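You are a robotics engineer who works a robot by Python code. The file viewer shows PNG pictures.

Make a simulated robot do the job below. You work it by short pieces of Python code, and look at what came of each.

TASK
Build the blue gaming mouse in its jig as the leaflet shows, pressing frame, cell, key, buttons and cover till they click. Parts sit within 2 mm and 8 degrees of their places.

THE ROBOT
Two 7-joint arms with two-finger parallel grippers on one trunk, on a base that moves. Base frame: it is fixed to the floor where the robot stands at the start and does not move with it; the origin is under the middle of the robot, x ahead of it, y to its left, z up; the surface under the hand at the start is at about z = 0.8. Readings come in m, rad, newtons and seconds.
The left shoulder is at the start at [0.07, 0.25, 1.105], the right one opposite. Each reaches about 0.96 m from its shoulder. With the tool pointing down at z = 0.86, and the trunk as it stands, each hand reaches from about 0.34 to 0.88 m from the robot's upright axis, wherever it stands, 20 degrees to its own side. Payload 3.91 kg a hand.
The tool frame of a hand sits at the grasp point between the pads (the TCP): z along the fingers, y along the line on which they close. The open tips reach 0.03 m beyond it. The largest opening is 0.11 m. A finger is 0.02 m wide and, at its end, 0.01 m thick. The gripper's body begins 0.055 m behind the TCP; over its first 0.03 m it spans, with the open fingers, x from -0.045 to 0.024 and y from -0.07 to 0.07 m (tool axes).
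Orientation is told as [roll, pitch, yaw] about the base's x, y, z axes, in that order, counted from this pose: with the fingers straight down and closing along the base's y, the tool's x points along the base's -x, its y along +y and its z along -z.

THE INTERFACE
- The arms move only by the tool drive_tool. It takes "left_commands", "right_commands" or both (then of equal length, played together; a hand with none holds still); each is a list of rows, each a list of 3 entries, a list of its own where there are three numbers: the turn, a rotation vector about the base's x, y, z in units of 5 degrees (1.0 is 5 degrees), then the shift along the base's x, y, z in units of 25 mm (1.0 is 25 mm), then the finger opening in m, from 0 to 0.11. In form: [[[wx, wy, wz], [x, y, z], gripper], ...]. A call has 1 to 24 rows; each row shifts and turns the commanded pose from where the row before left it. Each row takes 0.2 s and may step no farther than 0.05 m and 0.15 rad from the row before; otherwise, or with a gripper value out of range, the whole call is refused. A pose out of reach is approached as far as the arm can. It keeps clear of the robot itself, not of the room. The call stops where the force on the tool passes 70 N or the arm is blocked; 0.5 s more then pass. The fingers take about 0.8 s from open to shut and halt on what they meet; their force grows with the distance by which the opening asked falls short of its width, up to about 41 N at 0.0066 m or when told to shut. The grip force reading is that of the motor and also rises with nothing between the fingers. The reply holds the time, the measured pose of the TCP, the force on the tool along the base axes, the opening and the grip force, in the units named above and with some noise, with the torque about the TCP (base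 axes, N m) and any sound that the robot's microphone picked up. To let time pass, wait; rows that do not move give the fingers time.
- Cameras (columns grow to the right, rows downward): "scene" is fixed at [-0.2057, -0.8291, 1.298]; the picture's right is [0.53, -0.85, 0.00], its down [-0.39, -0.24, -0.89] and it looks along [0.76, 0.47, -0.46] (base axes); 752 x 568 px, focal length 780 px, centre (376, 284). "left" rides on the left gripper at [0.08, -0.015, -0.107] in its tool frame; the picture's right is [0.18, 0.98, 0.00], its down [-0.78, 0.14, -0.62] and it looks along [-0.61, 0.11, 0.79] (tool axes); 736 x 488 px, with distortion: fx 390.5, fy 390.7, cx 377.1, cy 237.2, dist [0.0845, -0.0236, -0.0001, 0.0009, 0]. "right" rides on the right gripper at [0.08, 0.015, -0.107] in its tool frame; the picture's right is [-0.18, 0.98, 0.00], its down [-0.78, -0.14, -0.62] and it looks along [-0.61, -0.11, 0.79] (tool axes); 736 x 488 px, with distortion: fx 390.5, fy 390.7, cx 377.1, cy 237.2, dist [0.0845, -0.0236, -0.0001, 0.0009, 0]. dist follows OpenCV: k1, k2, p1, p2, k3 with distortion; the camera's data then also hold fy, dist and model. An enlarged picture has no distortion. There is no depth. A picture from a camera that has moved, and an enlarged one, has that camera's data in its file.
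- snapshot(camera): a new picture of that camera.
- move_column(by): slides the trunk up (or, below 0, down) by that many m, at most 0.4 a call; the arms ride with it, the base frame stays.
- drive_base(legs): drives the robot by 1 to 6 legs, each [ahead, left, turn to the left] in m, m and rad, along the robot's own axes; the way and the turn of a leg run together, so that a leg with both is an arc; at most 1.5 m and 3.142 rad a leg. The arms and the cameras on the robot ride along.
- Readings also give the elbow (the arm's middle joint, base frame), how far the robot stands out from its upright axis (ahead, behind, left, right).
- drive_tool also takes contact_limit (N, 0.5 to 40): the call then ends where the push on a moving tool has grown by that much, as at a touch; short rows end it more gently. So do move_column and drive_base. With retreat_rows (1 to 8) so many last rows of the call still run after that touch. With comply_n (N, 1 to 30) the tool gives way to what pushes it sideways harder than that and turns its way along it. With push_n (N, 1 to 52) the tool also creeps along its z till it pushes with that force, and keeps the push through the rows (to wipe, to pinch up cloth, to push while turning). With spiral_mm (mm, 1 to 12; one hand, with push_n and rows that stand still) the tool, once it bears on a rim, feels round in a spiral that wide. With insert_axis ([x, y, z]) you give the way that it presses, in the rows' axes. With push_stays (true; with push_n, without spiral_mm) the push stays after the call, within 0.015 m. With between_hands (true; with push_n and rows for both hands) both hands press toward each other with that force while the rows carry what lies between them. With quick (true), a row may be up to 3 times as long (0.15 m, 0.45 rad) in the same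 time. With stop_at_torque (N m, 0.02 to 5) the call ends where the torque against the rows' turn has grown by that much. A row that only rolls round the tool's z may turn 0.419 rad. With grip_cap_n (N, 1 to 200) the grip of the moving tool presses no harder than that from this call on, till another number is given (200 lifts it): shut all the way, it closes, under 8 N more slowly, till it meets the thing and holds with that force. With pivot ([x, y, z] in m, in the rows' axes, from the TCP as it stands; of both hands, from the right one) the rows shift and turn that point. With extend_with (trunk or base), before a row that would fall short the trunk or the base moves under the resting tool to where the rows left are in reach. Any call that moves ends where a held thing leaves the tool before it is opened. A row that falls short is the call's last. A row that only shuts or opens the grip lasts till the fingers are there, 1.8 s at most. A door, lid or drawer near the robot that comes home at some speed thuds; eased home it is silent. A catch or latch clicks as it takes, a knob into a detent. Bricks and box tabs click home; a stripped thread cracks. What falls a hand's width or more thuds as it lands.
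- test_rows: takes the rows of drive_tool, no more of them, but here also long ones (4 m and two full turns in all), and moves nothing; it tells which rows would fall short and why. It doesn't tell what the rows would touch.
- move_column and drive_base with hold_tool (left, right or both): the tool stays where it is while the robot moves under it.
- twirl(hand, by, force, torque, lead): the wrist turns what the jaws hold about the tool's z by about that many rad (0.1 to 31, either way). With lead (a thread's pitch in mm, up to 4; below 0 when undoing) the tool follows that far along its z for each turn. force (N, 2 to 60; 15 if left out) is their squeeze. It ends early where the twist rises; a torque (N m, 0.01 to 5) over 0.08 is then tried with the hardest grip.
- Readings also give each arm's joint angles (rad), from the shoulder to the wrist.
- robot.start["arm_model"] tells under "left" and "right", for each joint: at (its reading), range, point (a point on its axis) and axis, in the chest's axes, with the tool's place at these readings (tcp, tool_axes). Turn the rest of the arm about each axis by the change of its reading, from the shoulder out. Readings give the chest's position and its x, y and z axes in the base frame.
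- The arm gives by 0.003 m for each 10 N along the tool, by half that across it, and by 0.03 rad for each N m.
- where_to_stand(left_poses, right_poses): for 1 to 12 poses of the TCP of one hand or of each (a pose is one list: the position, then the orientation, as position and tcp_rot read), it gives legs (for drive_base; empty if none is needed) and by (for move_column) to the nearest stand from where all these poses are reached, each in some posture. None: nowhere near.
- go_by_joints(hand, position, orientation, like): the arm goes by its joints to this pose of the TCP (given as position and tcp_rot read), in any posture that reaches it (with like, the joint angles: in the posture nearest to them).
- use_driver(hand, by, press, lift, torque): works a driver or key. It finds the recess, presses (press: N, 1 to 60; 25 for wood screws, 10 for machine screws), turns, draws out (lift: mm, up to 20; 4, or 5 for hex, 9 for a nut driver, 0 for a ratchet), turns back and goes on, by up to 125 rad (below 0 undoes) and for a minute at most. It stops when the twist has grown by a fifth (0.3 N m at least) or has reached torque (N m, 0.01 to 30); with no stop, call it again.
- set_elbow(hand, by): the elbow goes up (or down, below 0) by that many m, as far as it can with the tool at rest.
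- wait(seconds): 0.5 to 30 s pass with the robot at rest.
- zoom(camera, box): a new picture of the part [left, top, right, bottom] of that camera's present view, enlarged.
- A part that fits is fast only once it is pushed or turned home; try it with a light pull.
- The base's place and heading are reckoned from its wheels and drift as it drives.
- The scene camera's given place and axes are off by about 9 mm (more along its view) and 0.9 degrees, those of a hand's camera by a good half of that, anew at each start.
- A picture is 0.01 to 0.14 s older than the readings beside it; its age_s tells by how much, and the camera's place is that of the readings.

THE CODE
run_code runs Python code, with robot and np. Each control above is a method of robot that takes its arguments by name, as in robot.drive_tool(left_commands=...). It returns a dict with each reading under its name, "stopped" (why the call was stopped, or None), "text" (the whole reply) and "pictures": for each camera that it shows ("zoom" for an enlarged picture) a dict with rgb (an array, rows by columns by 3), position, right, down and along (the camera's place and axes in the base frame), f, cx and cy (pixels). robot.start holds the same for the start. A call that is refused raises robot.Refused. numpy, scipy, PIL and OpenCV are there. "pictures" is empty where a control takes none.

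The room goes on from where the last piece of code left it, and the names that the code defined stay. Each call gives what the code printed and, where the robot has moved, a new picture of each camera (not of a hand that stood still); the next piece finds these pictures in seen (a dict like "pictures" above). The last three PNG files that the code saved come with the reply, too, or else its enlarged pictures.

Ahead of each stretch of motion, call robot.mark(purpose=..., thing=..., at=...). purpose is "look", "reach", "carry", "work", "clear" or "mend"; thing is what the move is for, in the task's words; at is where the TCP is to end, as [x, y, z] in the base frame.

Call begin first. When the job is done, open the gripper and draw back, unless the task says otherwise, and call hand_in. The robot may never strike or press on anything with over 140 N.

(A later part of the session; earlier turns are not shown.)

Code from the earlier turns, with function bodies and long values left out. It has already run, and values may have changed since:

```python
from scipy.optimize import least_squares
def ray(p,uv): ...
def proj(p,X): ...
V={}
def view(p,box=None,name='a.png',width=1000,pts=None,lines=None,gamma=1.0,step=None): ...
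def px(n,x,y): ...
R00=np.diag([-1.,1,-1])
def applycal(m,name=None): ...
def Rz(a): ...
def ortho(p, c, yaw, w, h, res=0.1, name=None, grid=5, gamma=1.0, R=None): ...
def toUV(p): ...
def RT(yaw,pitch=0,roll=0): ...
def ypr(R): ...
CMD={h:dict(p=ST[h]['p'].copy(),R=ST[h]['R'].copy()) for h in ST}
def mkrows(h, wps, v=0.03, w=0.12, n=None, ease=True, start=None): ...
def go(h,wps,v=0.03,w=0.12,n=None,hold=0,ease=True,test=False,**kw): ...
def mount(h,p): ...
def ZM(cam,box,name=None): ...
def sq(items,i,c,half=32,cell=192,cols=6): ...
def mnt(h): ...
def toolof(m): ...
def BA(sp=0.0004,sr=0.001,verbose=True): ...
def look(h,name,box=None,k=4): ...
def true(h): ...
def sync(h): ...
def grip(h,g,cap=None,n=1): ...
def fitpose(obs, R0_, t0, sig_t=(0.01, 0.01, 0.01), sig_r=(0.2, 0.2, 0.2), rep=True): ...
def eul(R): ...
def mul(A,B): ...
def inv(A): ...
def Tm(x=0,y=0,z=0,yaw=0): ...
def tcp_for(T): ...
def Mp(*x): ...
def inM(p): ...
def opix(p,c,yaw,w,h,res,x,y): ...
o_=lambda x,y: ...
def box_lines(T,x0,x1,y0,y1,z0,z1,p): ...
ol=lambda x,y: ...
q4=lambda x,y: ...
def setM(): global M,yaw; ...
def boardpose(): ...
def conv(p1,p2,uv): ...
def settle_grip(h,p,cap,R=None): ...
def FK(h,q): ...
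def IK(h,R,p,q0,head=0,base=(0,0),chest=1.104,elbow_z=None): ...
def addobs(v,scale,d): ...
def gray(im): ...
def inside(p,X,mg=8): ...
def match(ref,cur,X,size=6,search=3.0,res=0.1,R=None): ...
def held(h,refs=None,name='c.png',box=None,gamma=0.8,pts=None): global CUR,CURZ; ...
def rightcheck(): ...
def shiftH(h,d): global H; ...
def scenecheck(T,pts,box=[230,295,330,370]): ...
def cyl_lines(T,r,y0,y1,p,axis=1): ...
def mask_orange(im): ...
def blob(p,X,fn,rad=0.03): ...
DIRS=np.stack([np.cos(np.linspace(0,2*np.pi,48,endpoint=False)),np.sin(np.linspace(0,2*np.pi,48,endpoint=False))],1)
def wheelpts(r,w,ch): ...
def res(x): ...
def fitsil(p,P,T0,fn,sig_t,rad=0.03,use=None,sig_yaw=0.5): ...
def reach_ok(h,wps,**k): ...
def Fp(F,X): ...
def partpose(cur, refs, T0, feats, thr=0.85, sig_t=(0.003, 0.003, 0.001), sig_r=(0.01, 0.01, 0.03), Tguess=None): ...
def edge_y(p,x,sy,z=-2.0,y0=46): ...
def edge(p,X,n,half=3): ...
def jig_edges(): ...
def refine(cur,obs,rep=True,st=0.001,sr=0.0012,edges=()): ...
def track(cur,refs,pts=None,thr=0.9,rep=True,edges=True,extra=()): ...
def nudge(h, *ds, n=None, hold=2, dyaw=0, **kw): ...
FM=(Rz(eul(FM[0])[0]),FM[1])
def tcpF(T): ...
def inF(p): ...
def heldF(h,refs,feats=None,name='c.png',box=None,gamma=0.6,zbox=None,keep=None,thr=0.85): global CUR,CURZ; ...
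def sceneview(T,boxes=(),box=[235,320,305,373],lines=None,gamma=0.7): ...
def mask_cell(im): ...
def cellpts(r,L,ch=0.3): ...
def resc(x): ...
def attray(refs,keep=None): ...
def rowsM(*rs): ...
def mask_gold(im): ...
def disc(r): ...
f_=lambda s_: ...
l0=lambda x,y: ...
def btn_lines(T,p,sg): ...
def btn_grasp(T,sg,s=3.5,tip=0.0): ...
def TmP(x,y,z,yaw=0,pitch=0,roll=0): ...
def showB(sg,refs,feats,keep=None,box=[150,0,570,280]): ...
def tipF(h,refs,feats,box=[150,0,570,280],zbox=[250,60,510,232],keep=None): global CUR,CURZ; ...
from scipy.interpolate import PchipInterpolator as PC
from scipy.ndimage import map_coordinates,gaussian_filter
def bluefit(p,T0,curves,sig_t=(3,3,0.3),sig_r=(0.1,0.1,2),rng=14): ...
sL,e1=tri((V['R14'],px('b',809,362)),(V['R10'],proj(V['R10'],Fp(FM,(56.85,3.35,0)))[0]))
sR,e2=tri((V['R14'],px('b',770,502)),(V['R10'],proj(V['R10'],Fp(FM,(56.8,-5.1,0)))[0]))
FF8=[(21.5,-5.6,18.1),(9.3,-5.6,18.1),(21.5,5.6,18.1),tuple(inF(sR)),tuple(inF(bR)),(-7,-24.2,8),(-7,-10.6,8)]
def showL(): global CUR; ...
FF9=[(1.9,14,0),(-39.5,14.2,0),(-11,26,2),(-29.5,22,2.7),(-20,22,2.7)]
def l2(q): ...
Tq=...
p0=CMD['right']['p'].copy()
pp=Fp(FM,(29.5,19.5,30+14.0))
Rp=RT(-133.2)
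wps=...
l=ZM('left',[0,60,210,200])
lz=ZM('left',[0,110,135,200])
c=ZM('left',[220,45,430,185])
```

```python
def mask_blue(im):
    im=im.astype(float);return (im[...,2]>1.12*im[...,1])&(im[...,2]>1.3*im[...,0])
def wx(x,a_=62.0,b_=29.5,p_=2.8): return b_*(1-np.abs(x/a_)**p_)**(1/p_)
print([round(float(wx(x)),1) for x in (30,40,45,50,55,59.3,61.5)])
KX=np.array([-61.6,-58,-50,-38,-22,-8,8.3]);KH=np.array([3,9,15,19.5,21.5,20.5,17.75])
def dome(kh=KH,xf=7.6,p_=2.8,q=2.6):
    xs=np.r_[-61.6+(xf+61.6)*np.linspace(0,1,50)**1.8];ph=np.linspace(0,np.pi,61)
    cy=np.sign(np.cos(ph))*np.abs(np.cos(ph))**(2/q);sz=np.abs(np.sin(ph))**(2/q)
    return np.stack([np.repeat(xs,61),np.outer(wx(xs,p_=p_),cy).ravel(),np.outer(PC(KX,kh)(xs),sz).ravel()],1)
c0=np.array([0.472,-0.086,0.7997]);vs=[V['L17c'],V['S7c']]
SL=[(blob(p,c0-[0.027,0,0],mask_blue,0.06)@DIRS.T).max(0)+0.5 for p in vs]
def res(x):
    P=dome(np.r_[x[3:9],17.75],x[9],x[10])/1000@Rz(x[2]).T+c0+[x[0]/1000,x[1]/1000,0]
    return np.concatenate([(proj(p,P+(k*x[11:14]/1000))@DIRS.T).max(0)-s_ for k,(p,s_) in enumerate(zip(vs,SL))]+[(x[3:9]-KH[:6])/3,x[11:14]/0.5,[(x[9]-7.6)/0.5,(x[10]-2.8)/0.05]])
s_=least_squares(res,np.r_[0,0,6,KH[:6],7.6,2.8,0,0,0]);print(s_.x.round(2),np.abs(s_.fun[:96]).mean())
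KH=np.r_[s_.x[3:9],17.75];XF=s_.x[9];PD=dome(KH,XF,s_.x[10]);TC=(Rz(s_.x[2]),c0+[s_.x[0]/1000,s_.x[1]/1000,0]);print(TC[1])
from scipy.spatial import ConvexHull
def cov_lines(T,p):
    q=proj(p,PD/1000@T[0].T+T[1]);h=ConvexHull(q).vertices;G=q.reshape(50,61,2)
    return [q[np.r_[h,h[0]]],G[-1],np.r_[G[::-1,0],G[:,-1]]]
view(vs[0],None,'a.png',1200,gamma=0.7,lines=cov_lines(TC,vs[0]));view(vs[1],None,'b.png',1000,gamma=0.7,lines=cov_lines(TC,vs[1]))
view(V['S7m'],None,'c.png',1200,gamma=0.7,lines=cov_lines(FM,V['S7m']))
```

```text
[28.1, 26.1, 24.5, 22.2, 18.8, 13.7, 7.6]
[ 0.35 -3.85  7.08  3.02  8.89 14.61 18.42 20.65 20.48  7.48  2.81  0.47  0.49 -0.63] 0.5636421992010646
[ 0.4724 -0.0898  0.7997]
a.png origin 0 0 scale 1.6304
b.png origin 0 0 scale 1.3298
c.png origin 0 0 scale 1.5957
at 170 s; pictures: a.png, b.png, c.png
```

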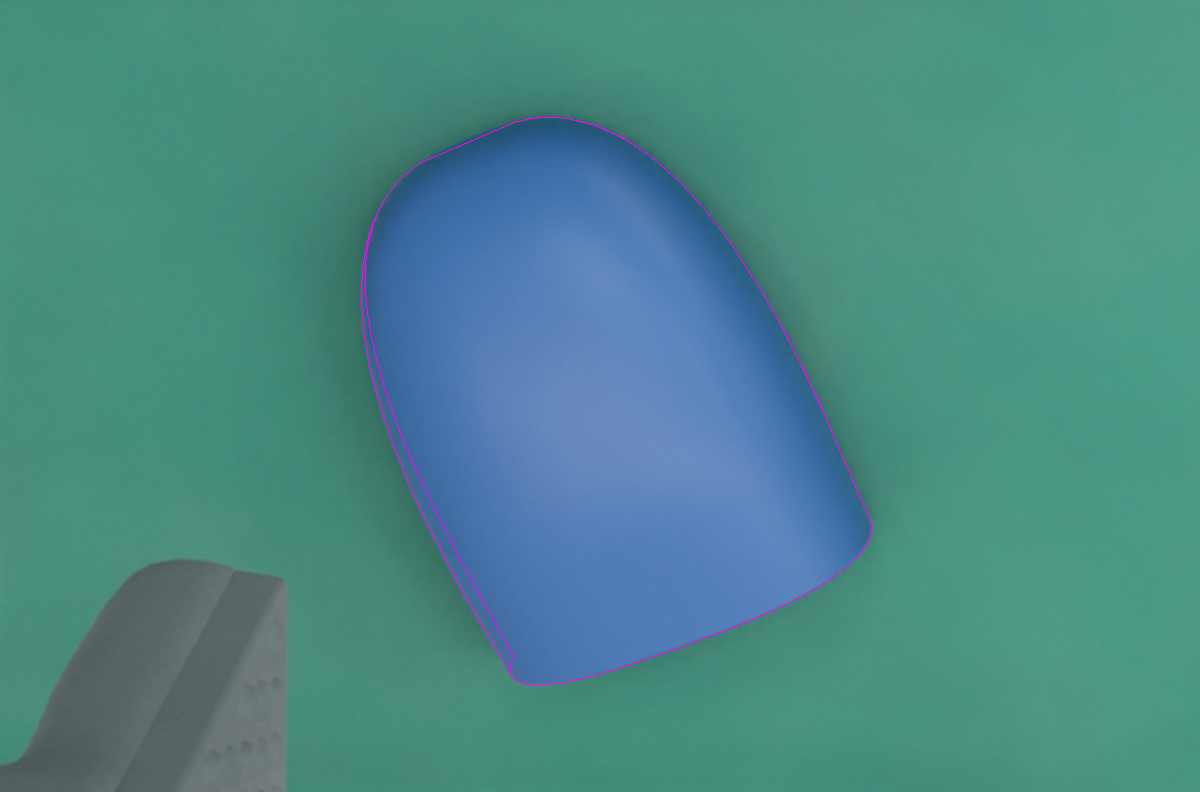

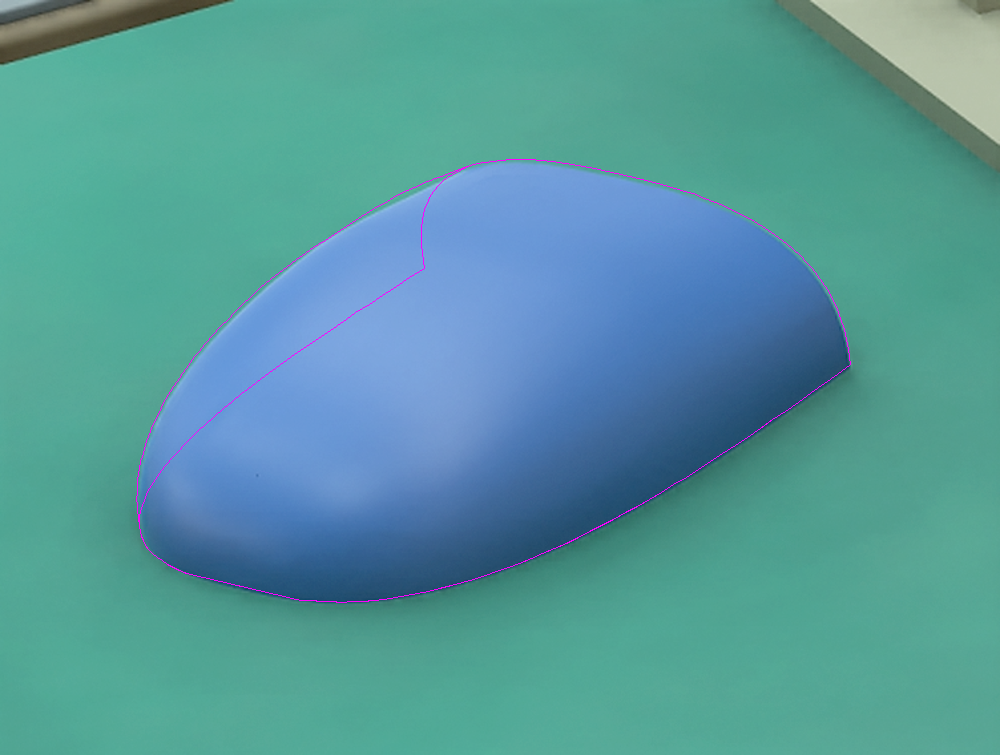

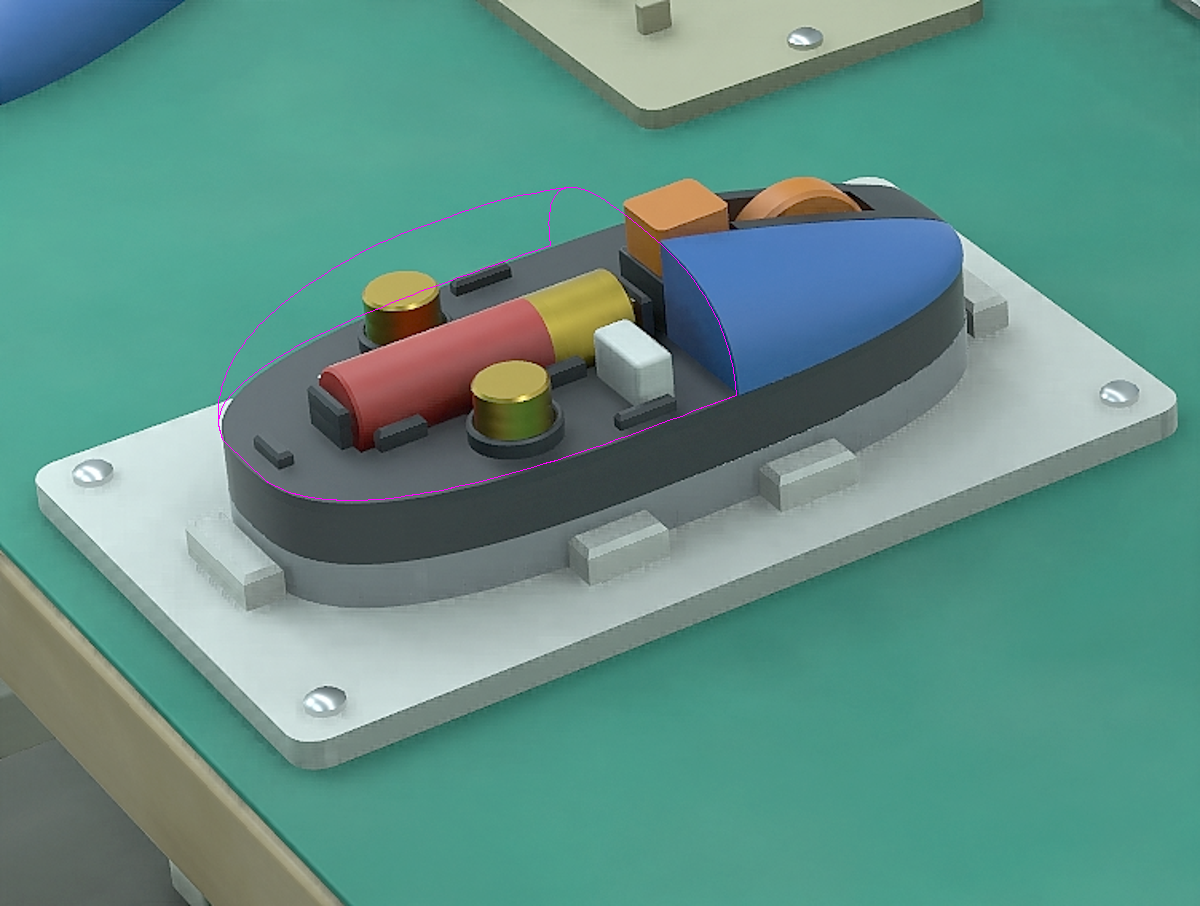

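```python
p0=CMD['right']['p'].copy();pe=np.array([0.305,-0.505,1.02])
wps=[(p0+[0,0,0.015],None,0.005,0.014),(p0+[-0.015,-0.03,0.06],RT(-118),0.025),(pe,RT(-50),0.07)]
reach_ok('right',wps,v=0.04,w=0.135)
robot.mark(purpose='clear',thing='left button',at=pe.tolist())
r=go('right',wps,v=0.04,w=0.135);print(r['right_elbow'])
l=ZM('left',[0,60,210,200]);track(l,['L17m'],[Fp(FM,X) for X in FF9+[(8.45,-7.6,17.5),(-0.6,-10.5,8)]],thr=0.8,edges=False);V['L18']=l;R,t=toolof(l);CMD['left']=dict(p=t,R=R)
view(l,[0,0,480,488],'b.png',1000,gamma=0.6)
pg=Fp(TC,(-16,0,31.0));Rg=RT(7.08)
wps=[(pg+[-0.004,0.005,0.06],RT(4),0.078),(pg+[0,0,0.028],Rg,None,0.02),(pg+[0,0,0.005],None,None,0.011)]
reach_ok('left',wps)
robot.mark(purpose='reach',thing='cover',at=pg.tolist())
r=go('left',wps)
a=ZM('left',[220,40,540,252]);R,t=sync('left')
Tc=fitsil(a,PD,TC,mask_blue,np.array([3,3,1.0]),rad=0.09,sig_yaw=1.0)
print('err',(R@R00).T@(t-Fp(Tc,(-16,0,31.0)))*1000,ypr(R),eul(Tc[0]))
view(a,None,'a.png',1300,gamma=0.7,lines=cov_lines(Tc,a))
```

```text
right t 173.9 p [ 0.3032 -0.5046  1.0196] ypr [-50.13   0.23   0.4 ] F [0.4, -0.3, -0.5] T [-0.02, 0.02, -0.04] w 0.0709 gf 0.0
   >> None ["right joints allow a turn about the tool's z of: [4.712, -1.222]"]
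[-0.0174, -0.661, 1.0996]
refine pts 4 edges 0 corr [-0.18  0.08 -0.11 -0.36  0.07  0.39] maxres 0.5
b.png origin 0 0 scale 1.6393
left t 176.3 p [ 0.4574 -0.092   0.8333] ypr [6.65 0.   0.34] F [-0.1, 0.2, -0.7] T [0.04, 0.02, -0.01] w 0.0771 gf 0.0
   >> None ["left joints allow a turn about the tool's z of: [1.745, -4.363]"]
sil shift [ 0.31  0.09 -0.15 -0.41] res 0.27
err [ 1.4141 -1.0493  4.2028] [ 6.6264 -0.0613  0.2393] [6.67 0.   0.  ]
a.png origin 0 0 scale 1.7663
at 176 s; pictures: scene, right, left, b.png, a.png
```

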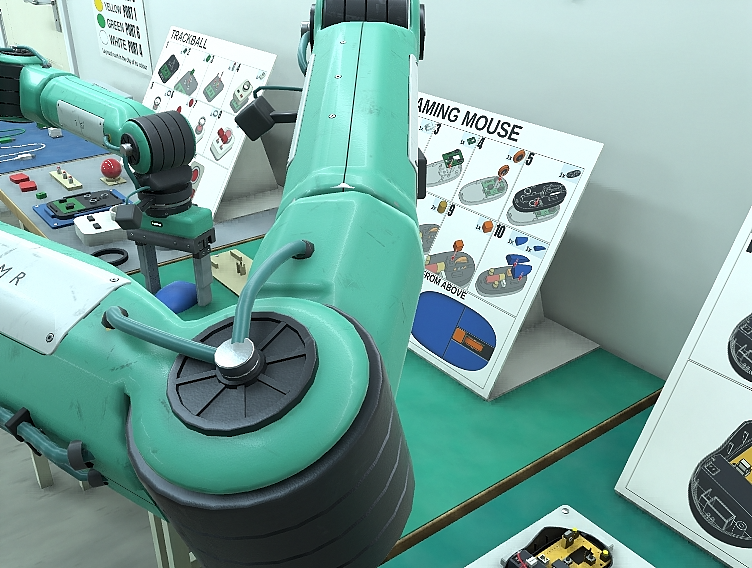

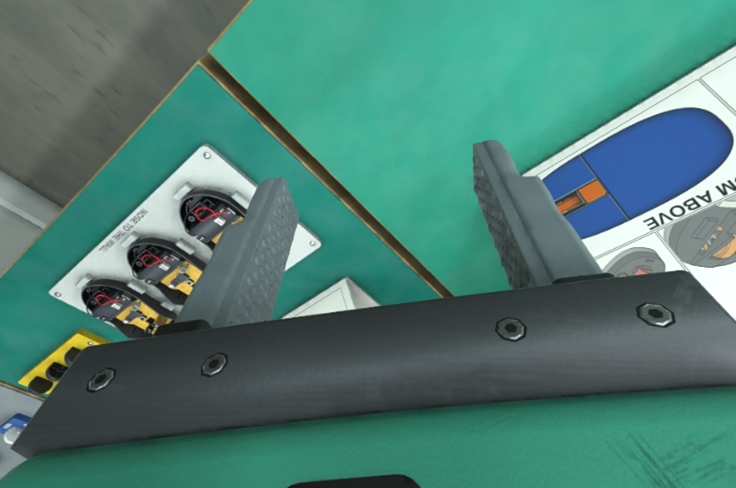

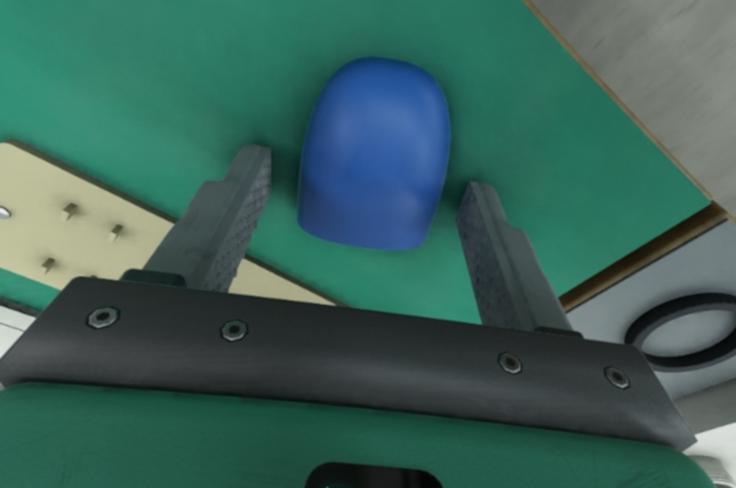

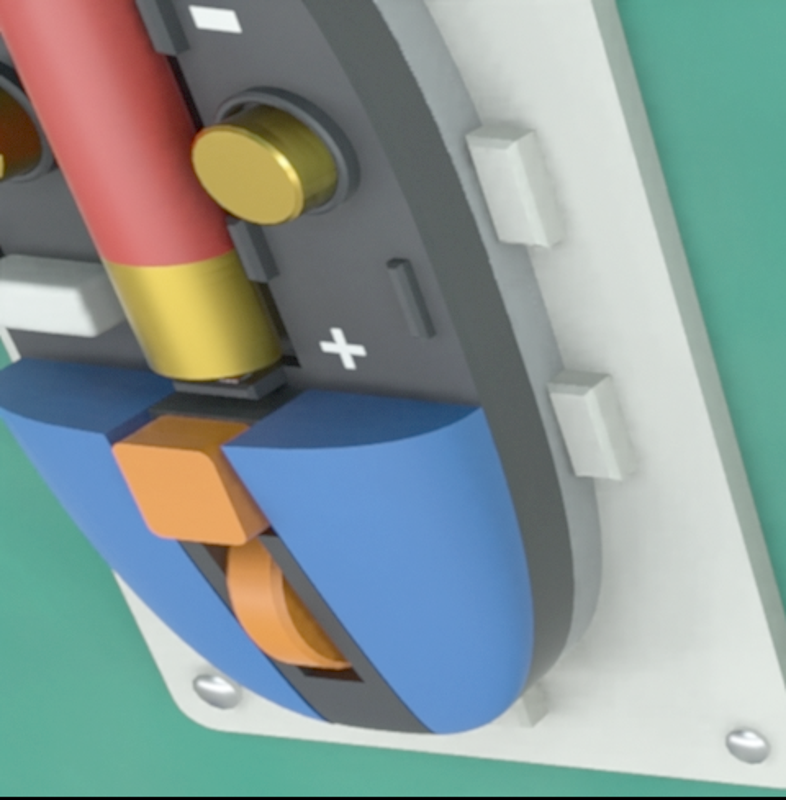

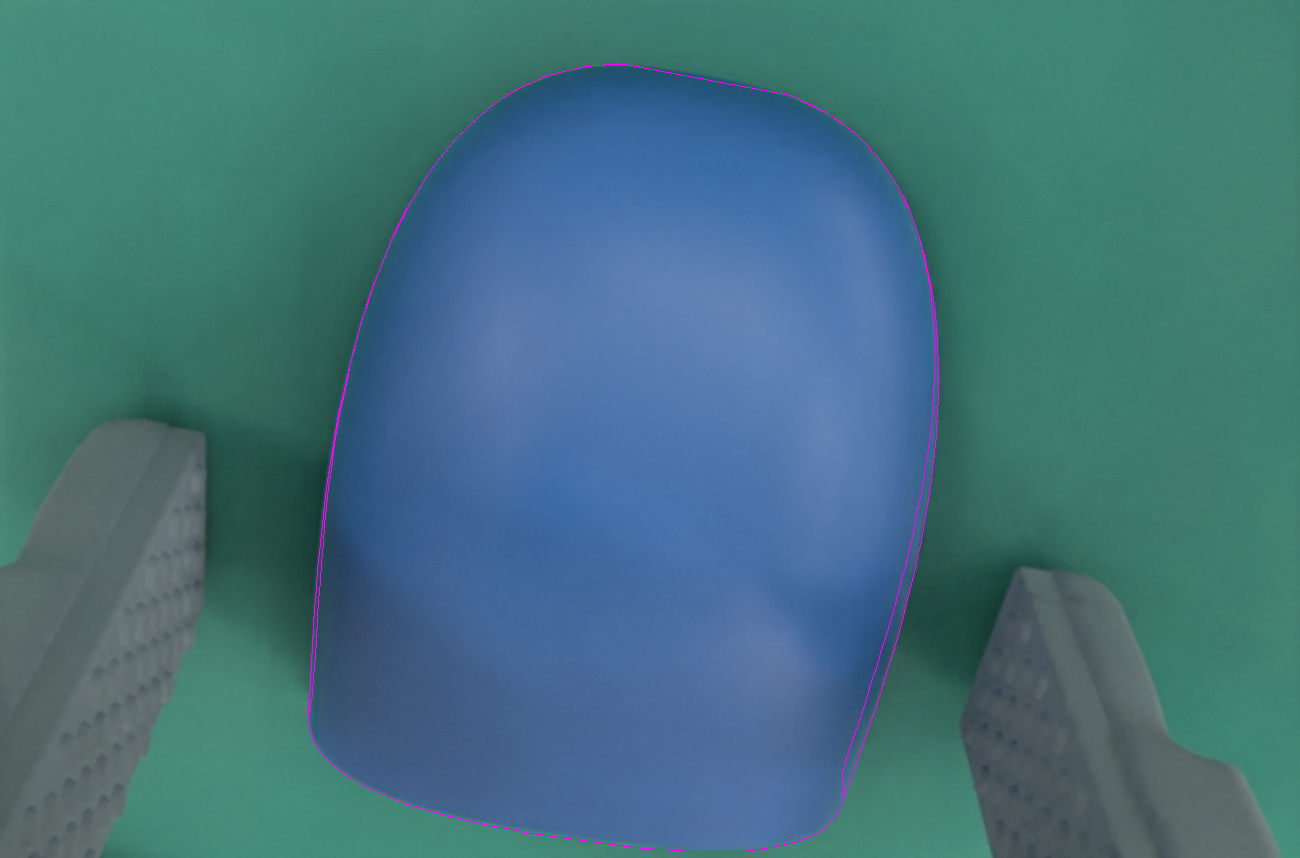

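```python
pg2=t+Rz(6.65)@[-0.0005,0.0008,-0.0035]
r=settle_grip('left',pg2,30,R=RT(6.65,0,0.05))
a=ZM('left',[220,40,540,252]);R,t=sync('left')
use=np.abs(DIRS[:,1])>0.45
Tc2=fitsil(a,PD,Tc,mask_blue,np.array([3,3,2.0]),rad=0.09,sig_yaw=1.0,use=use)
H=mul(inv(toolof(a)),Tc2);print(H[1]*1000,eul(R00@H[0]))
view(a,None,'a.png',1300,gamma=0.7,lines=cov_lines(Tc2,a))
```

```text
left t 177.7 p [ 0.4569 -0.0926  0.8293] ypr [ 7.1   0.29 -0.  ] F [-0.1, -0.1, 0.4] T [0.01, -0.01, -0.01] w 0.0575 gf 24.6
   >> None ["left joints allow a turn about the tool's z of: [1.745, -4.363]"]
err (tool-ish axes) [-1.8675  0.6727  0.7546] [7.1014 0.2306 0.1289]
sil shift [-1.54  2.43  1.43  3.27] res 4.72
[-15.8529   2.0194  30.9745] [ 2.85 -0.22 -0.14]
a.png origin 0 0 scale 1.7663
at 178 s; pictures: scene, left, a.png
```

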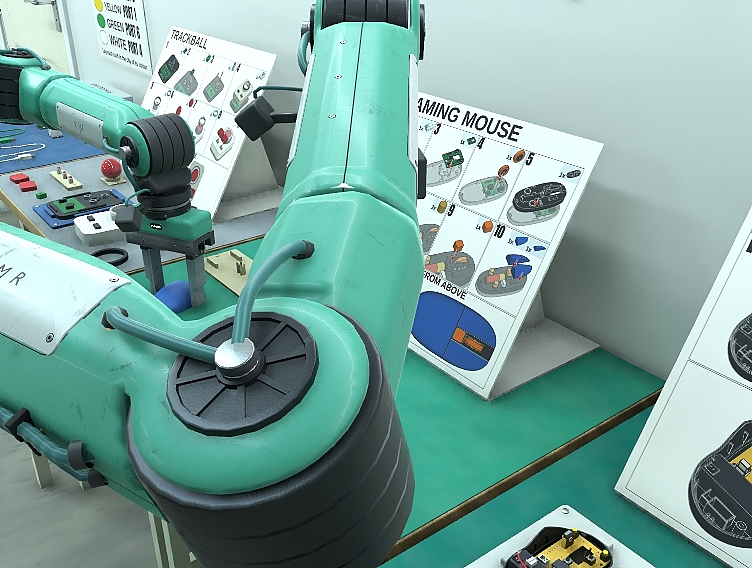

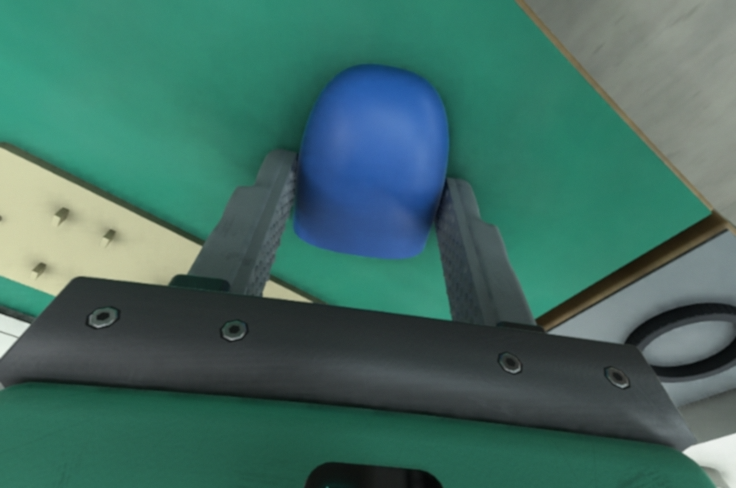

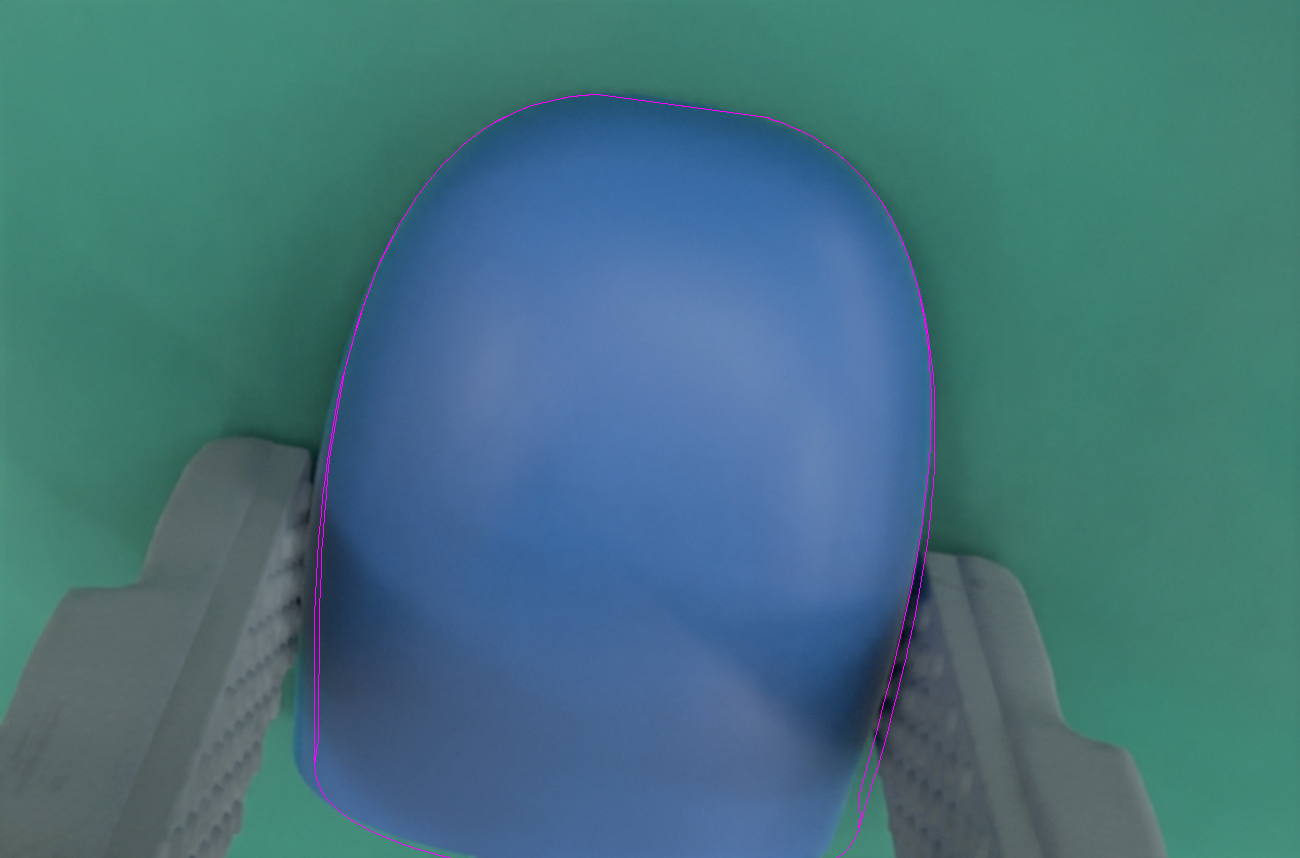

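```python
a=ZM('left',[190,35,560,280])
def covfit(a,T0,it=2):
    G=PD.reshape(50,61,3)
    for k in range(it):
        q=proj(a,PD/1000@T0[0].T+T0[1]);hv=ConvexHull(q).vertices;X=PD[hv];i0=np.argmax(X[:,0]);X=np.roll(X,-i0,0)
        rear=X[(X[:,0]<-32)&(X[:,0]>-61.4)]
        T0=bluefit(a,T0,[rear[rear[:,1]>0],rear[rear[:,1]<0],G[-1,6:-6]],sig_t=(3,3,1.5),sig_r=(0.05,0.05,2),rng=14 if k==0 else 6)
    return T0
Tc2=covfit(a,(Tc[0],Tc[1]+[-0.001,0.0005,0.0008]))
H=mul(inv(toolof(a)),Tc2);print(H[1]*1000,eul(R00@H[0]))
view(a,None,'a.png',1300,gamma=0.7,lines=cov_lines(Tc2,a)[:1])
```

```text
bluefit 112 [-0.09  0.07  0.09  0.01  0.02  0.27] res 0.38
bluefit 112 [-0.01  0.    0.01  0.01  0.02 -0.01] res 0.36
[-16.0579   0.1105  31.5021] [-0.17 -0.19 -0.1 ]
a.png origin 0 0 scale 1.7663
at 178 s; pictures: a.png
```

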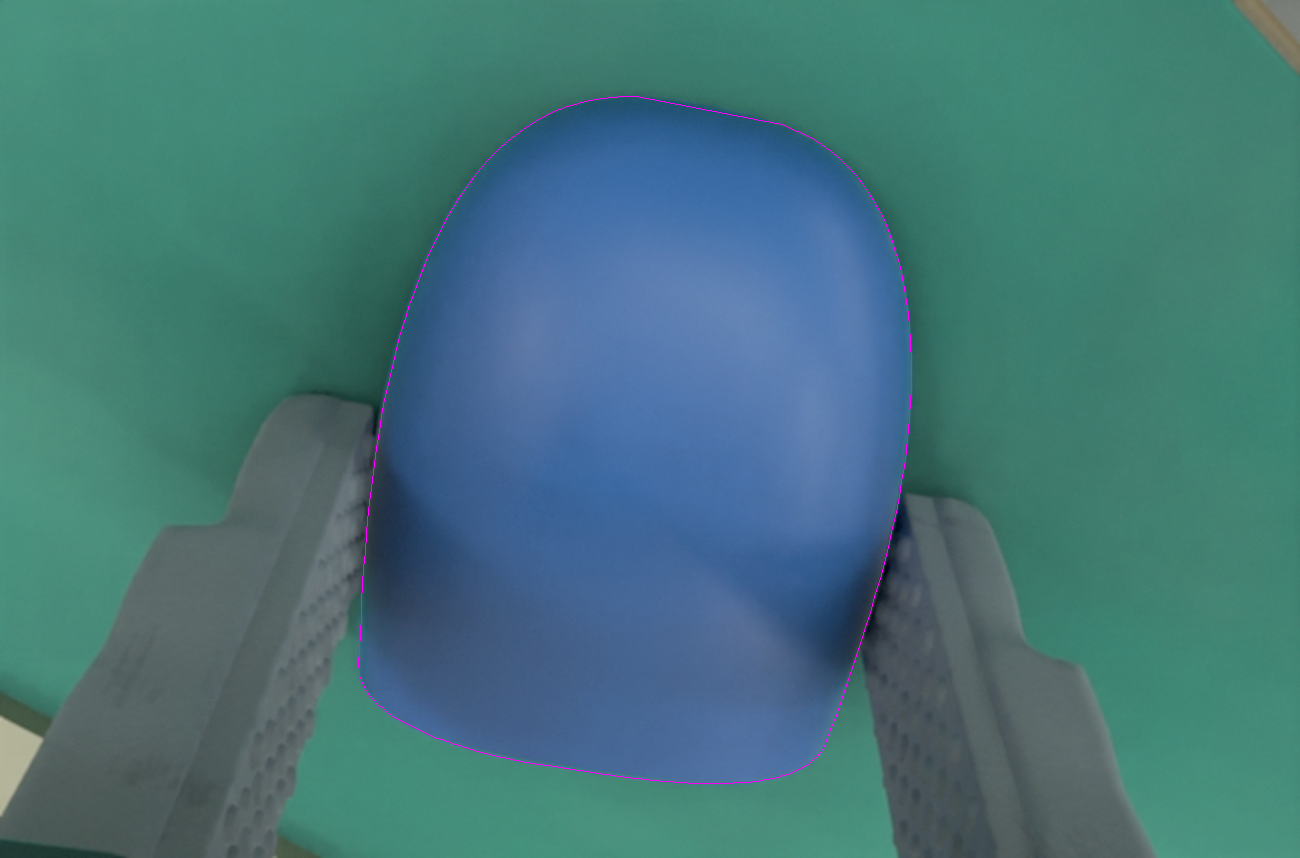

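```python
H=(R00.T@Rz(-0.17),H[1])
Rt,pt=tcpF(Tm(-4.0,0,16.0));p0=CMD['left']['p'].copy()
wps=[(p0+[0,-0.001,0.012],None,None,0.01),(p0+[-0.012,-0.035,0.045],RT(1),None),(pt+FM[0]@[0,0.02,0.010],Rt,None),(pt+[0,0,0.006],None,None,0.016),(pt,None,None,0.008)]
reach_ok('left',wps);reach_ok('left',wps+[(pt-[0,0,0.026],None,None)])
robot.mark(purpose='carry',thing='cover',at=tcpF(Tm())[1].tolist())
r=go('left',wps)
a=ZM('left',[150,0,600,300])
Tq=covfit(a,mul(toolof(a),H),1);print(mul(inv(toolof(a)),Tq)[1]*1000,inF(Tq[1]))
xs_=-62*np.cos(np.linspace(0,np.pi/2,40))**(2/2.8);OUT=np.r_[np.c_[xs_,-wx(xs_*0.99999)][::-1],np.c_[xs_,wx(xs_*0.99999)]]
def out_lines(p,zs=(0,)): return [proj(p,np.c_[OUT,np.full(len(OUT),z_)]/1000@FM[0].T+FM[1]) for z_ in zs]
view(a,None,'a.png',1400,gamma=0.6,lines=out_lines(a),pts=proj(a,np.array([sL,sR])))
```

```text
left t 180.4 p [ 0.3723 -0.2818  0.8718] ypr [-20.97  -0.17  -0.17] F [0.5, 0.2, -0.2] T [-0.01, 0.04, -0.03] w 0.0575 gf 24.8
   >> None ["left joints allow a turn about the tool's z of: [1.396, -4.712]"]
bluefit 83 [ 0.05  0.03 -0.41 -0.   -0.03  0.19] res 1.18
[-16.1096   0.1362  31.9145] [-1.8117  0.2059 15.6816]
a.png origin 0 0 scale 1.9022
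at 180 s; pictures: scene, left, a.png
```

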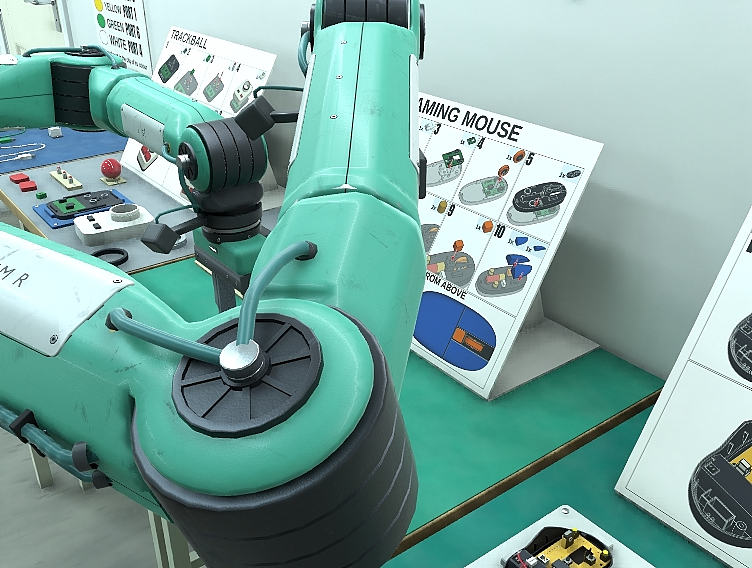

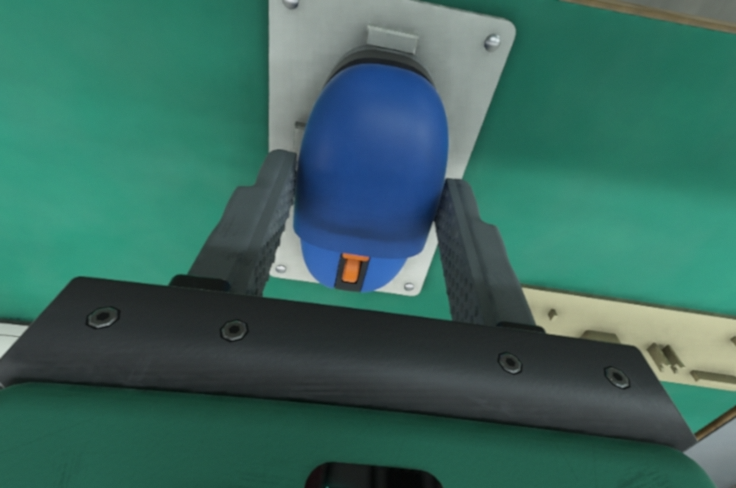

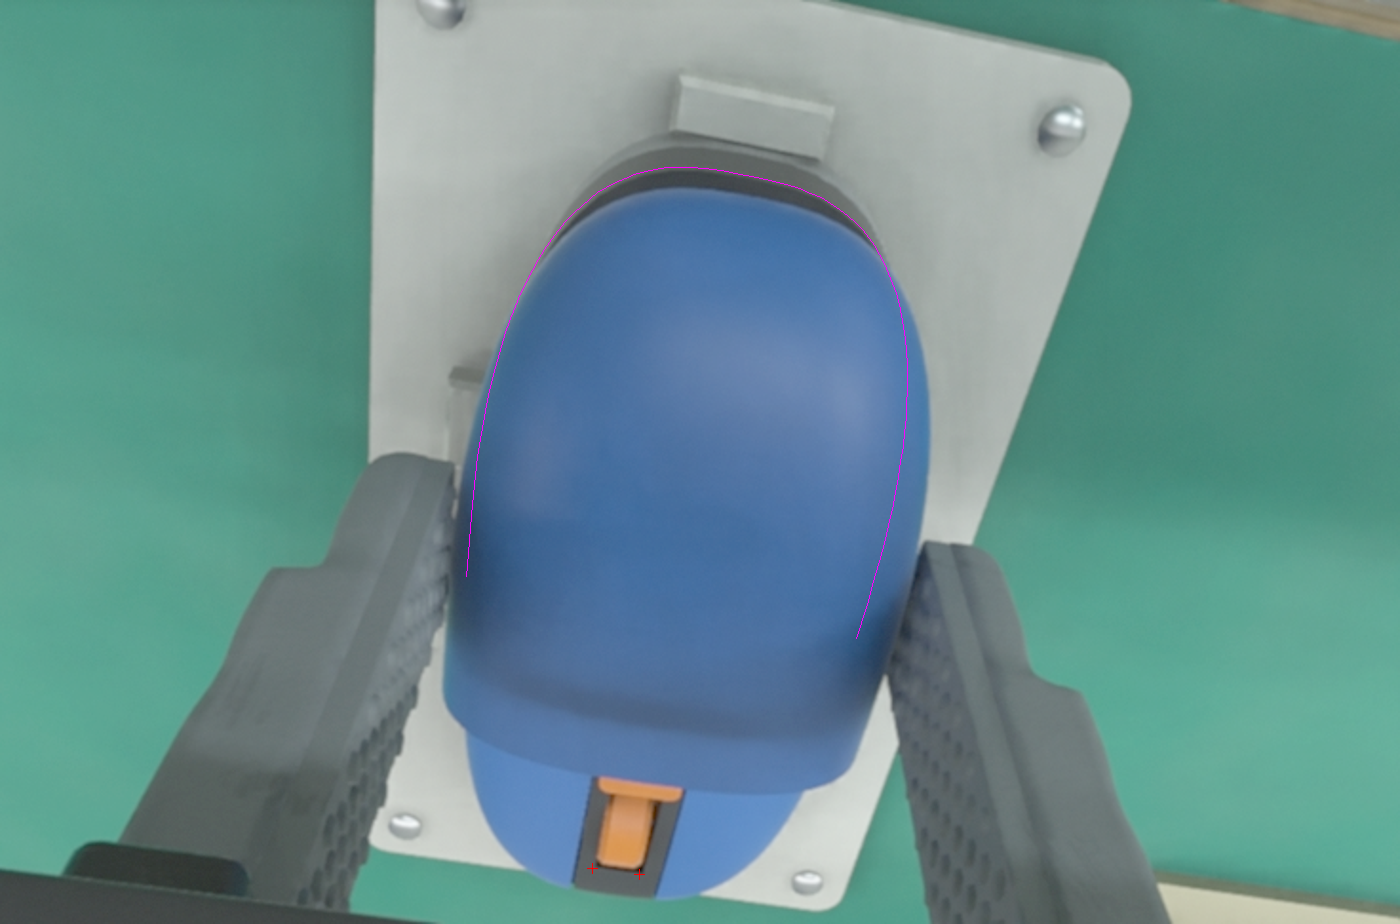

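```python
zf=ZM('left',[305,240,401,304]);zr=ZM('left',[310,15,460,115])
NP=[sL,sR,Fp(FM,(21.9,6,18.1)),Fp(FM,(21.9,-6,18.1)),Fp(FM,(61.5,7.6,1.4)),Fp(FM,(61.5,-7.6,1.4))]
view(zf,None,'b.png',1100,gamma=0.55,pts=proj(zf,np.array(NP)))
view(zr,None,'c.png',1200,gamma=0.5,lines=out_lines(zr,(0,-11)))
ortho(V['R12'],Fp(FM,(-40,0,0)),-20.92,60,70,0.08,'a.png',grid=5,gamma=0.5);
```

```text
b.png origin 0 0 scale 1.4946
c.png origin 0 0 scale 1.6304
at 180 s; pictures: b.png, c.png, a.png
```

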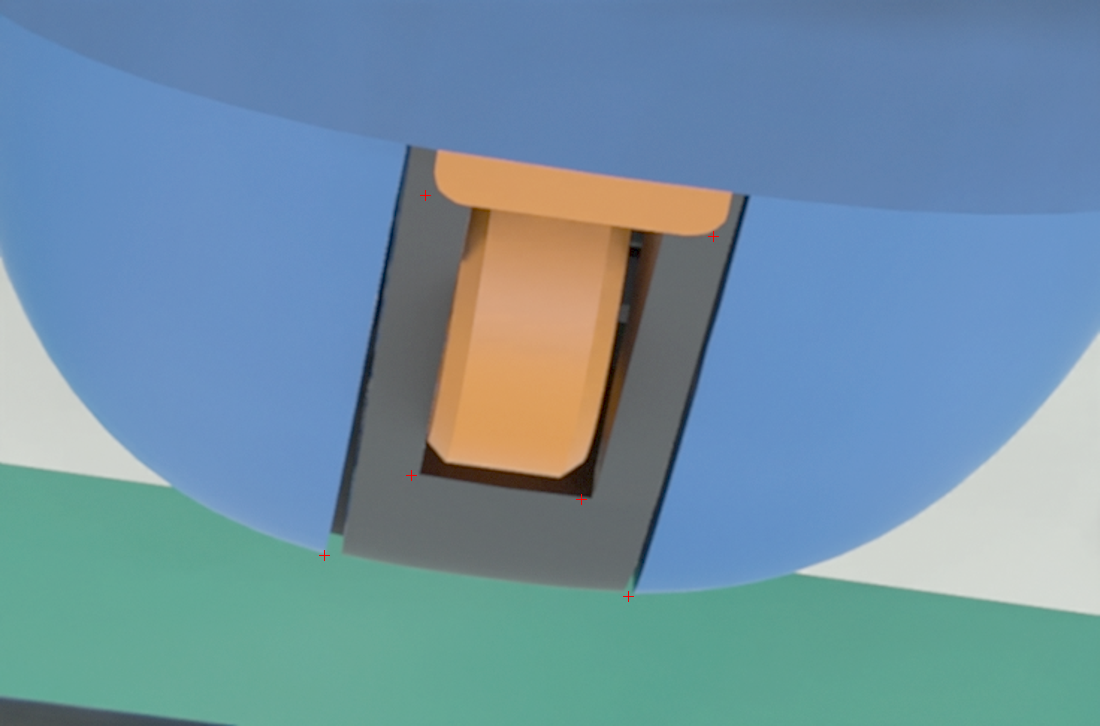

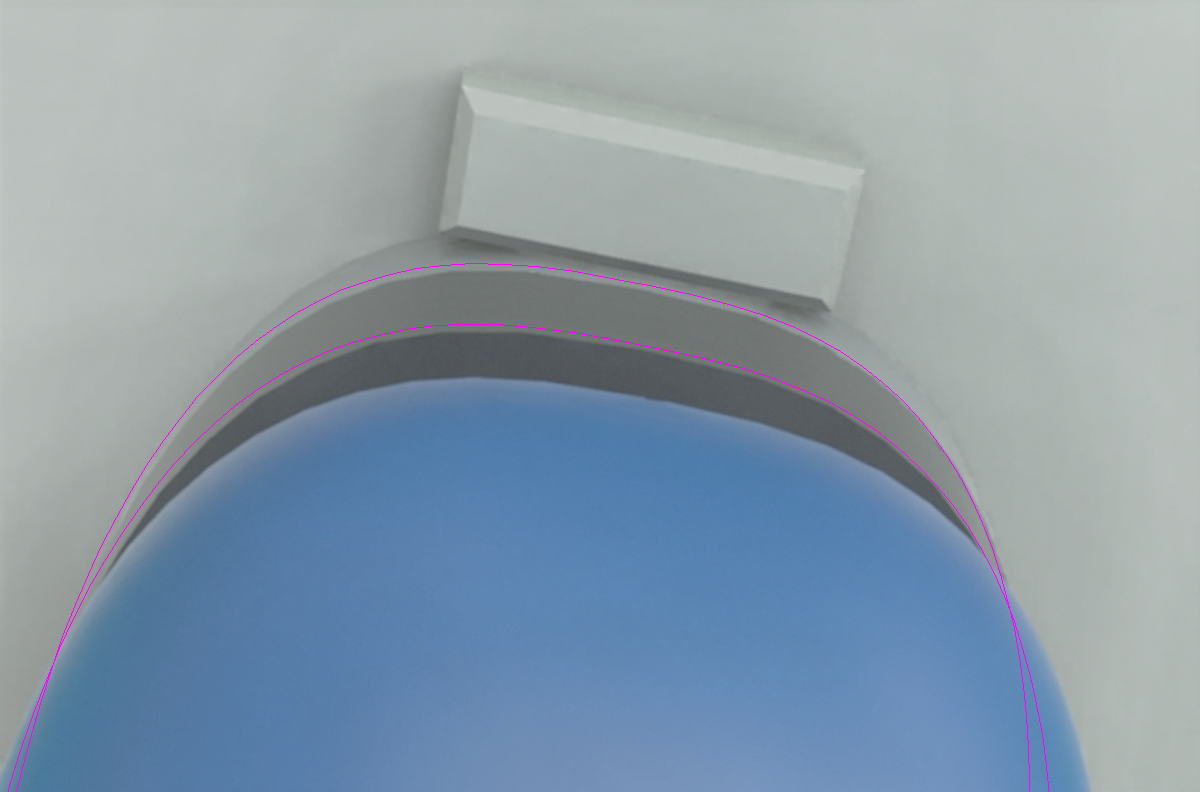

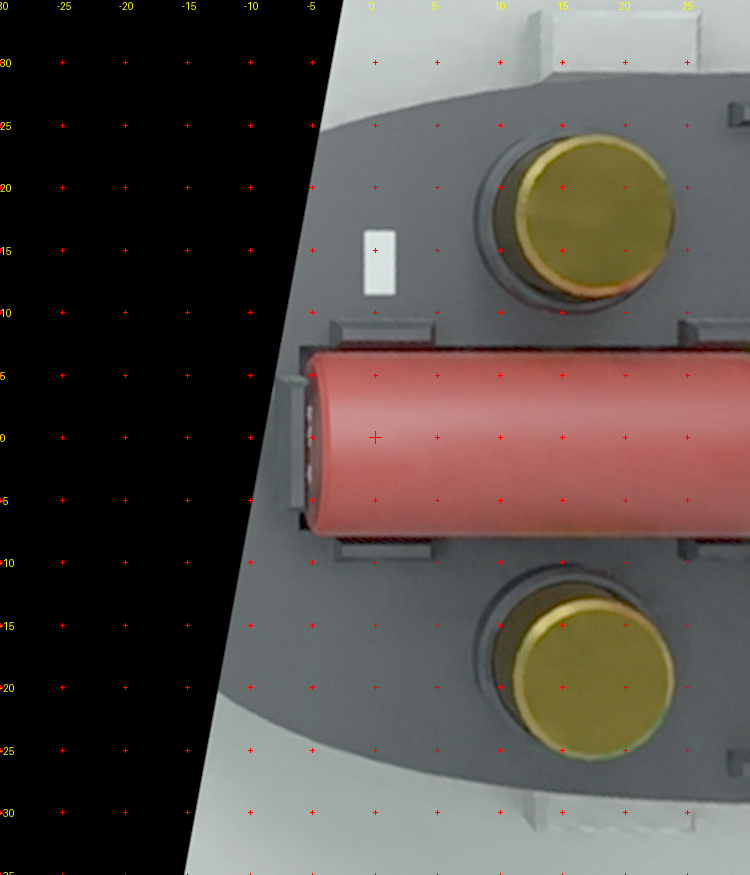

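```python
def rear_edges(p,z_=-11.0):
    im=gaussian_filter(p['rgb'].astype(float).mean(2),0.8);E=[]
    for y in np.linspace(-20,20,21):
        f=lambda y:-61.8*(1-abs(y/29.45)**2.8)**(1/2.8);n=np.array([-0.2,f(y+0.1)-f(y-0.1),0]);n=FM[0]@n/np.linalg.norm(n);X=Fp(FM,(f(y),y,z_))
        s_=np.arange(-2.2,2.2,0.03);q=proj(p,X+np.outer(s_,n)/1000);g=np.gradient(map_coordinates(im,[q[:,1]-.5,q[:,0]-.5],order=1));i=g.argmax();E.append((X,n,q[i],s_[i]))
    m=np.polyfit(np.arange(21),[e[3] for e in E],2);print('edge offs',np.round([e[3] for e in E],1));return [e[:3] for e in E][::2]
def cv_(p,src,q): o,d=ray(src,q);return proj(p,o+d*0.2)[0]
a=ZM('left',[150,0,600,300])
obs=[(X,cv_(a,zf,px('b',*q))) for X,q in zip(NP,[(592,497),(420,473),(724,239),(432,201),(635,593),(327,551)])]
refine(a,obs,edges=rear_edges(a),sr=0.003);zf.update({k:a[k] for k in('position','right','down','along')});V['L19']=zf
T=mul(inv(FM),mul(toolof(a),H));print(T[1]*1000,eul(T[0]))
def showC():
    a=ZM('left',[130,0,610,320]);zf=ZM('left',[295,235,415,315]);obs=[]
    for X in NP:
        mm=match(V['L19'],zf,X,size=5)
        if mm and mm[0]>0.8: obs.append((X,cv_(a,zf,mm[1])))
    refine(a,obs,rep=False);E=rear_edges(a);a.update(a['raw']);applycal(a);refine(a,obs,edges=E,sr=0.003)
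    R,t=toolof(a);CMD['left']=dict(p=t,R=R);T=mul(inv(FM),mul((R,t),H));print('cover in F',(T[1]*1000).round(2),eul(T[0]))
    zr=ZM('left',[300,25,460,131]);zr.update({k:a[k] for k in('position','right','down','along')});view(zr,None,'c.png',1100,gamma=0.5,lines=out_lines(zr,(-11,)))
    view(ZM('left',[275,205,445,318]),None,'b.png',1100,gamma=0.6);return T,a
d=np.array([-0.7,0,3.8])-T[1]*1000;print(d)
assert abs(d[0])<2.5 and abs(d[1])<1.5
r=nudge('left',(d[0]*0.4,d[1]*0.5,d[2]*0.35),(d[0]*0.4,d[1]*0.3,d[2]*0.4),(0,0,d[2]*0.25),hold=1,dyaw=-eul(T[0])[0]*0.8)
T,a=showC()
```

```text
edge offs [-2.  -2.2 -0.3 -0.2 -0.2 -0.1  1.6  1.5  1.3  1.2  1.2  1.1  1.2  1.4  1.7 -0.1 -0.  -0.   0.1 -1.   0. ]
refine pts 6 edges 11 corr [-0.42 -1.82  0.59  0.19 -0.52 -0.72] maxres 13.3
[-1.2456 -0.1442 15.5574] [-0.08 -0.38 -0.19]
[  0.5456   0.1442 -11.7574]
left t 181.4 p [ 0.3745 -0.2833  0.8594] ypr [-20.97  -0.29  -0.23] F [0.2, -0.1, -0.8] T [0.01, 0.02, 0.01] w 0.0575 gf 24.4
   >> None ["left joints allow a turn about the tool's z of: [1.396, -4.712]"]
edge offs [-0.  -0.1 -0.  -0.1 -0.1 -0.   1.7  1.5  1.3  1.2  1.2  1.2  1.3  1.5  1.8 -0.   0.1  0.1 -0.  -0.   0.3]
refine pts 4 edges 11 corr [-0.09  3.23 -0.15  1.04 -1.58 -1.51] maxres 6.9
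cover in F [-0.45 -0.84  3.48] [-0.22 -0.18 -0.34]
c.png origin 0 0 scale 1.4946
b.png origin 0 0 scale 1.4946
at 181 s; pictures: scene, left, c.png, b.png
```

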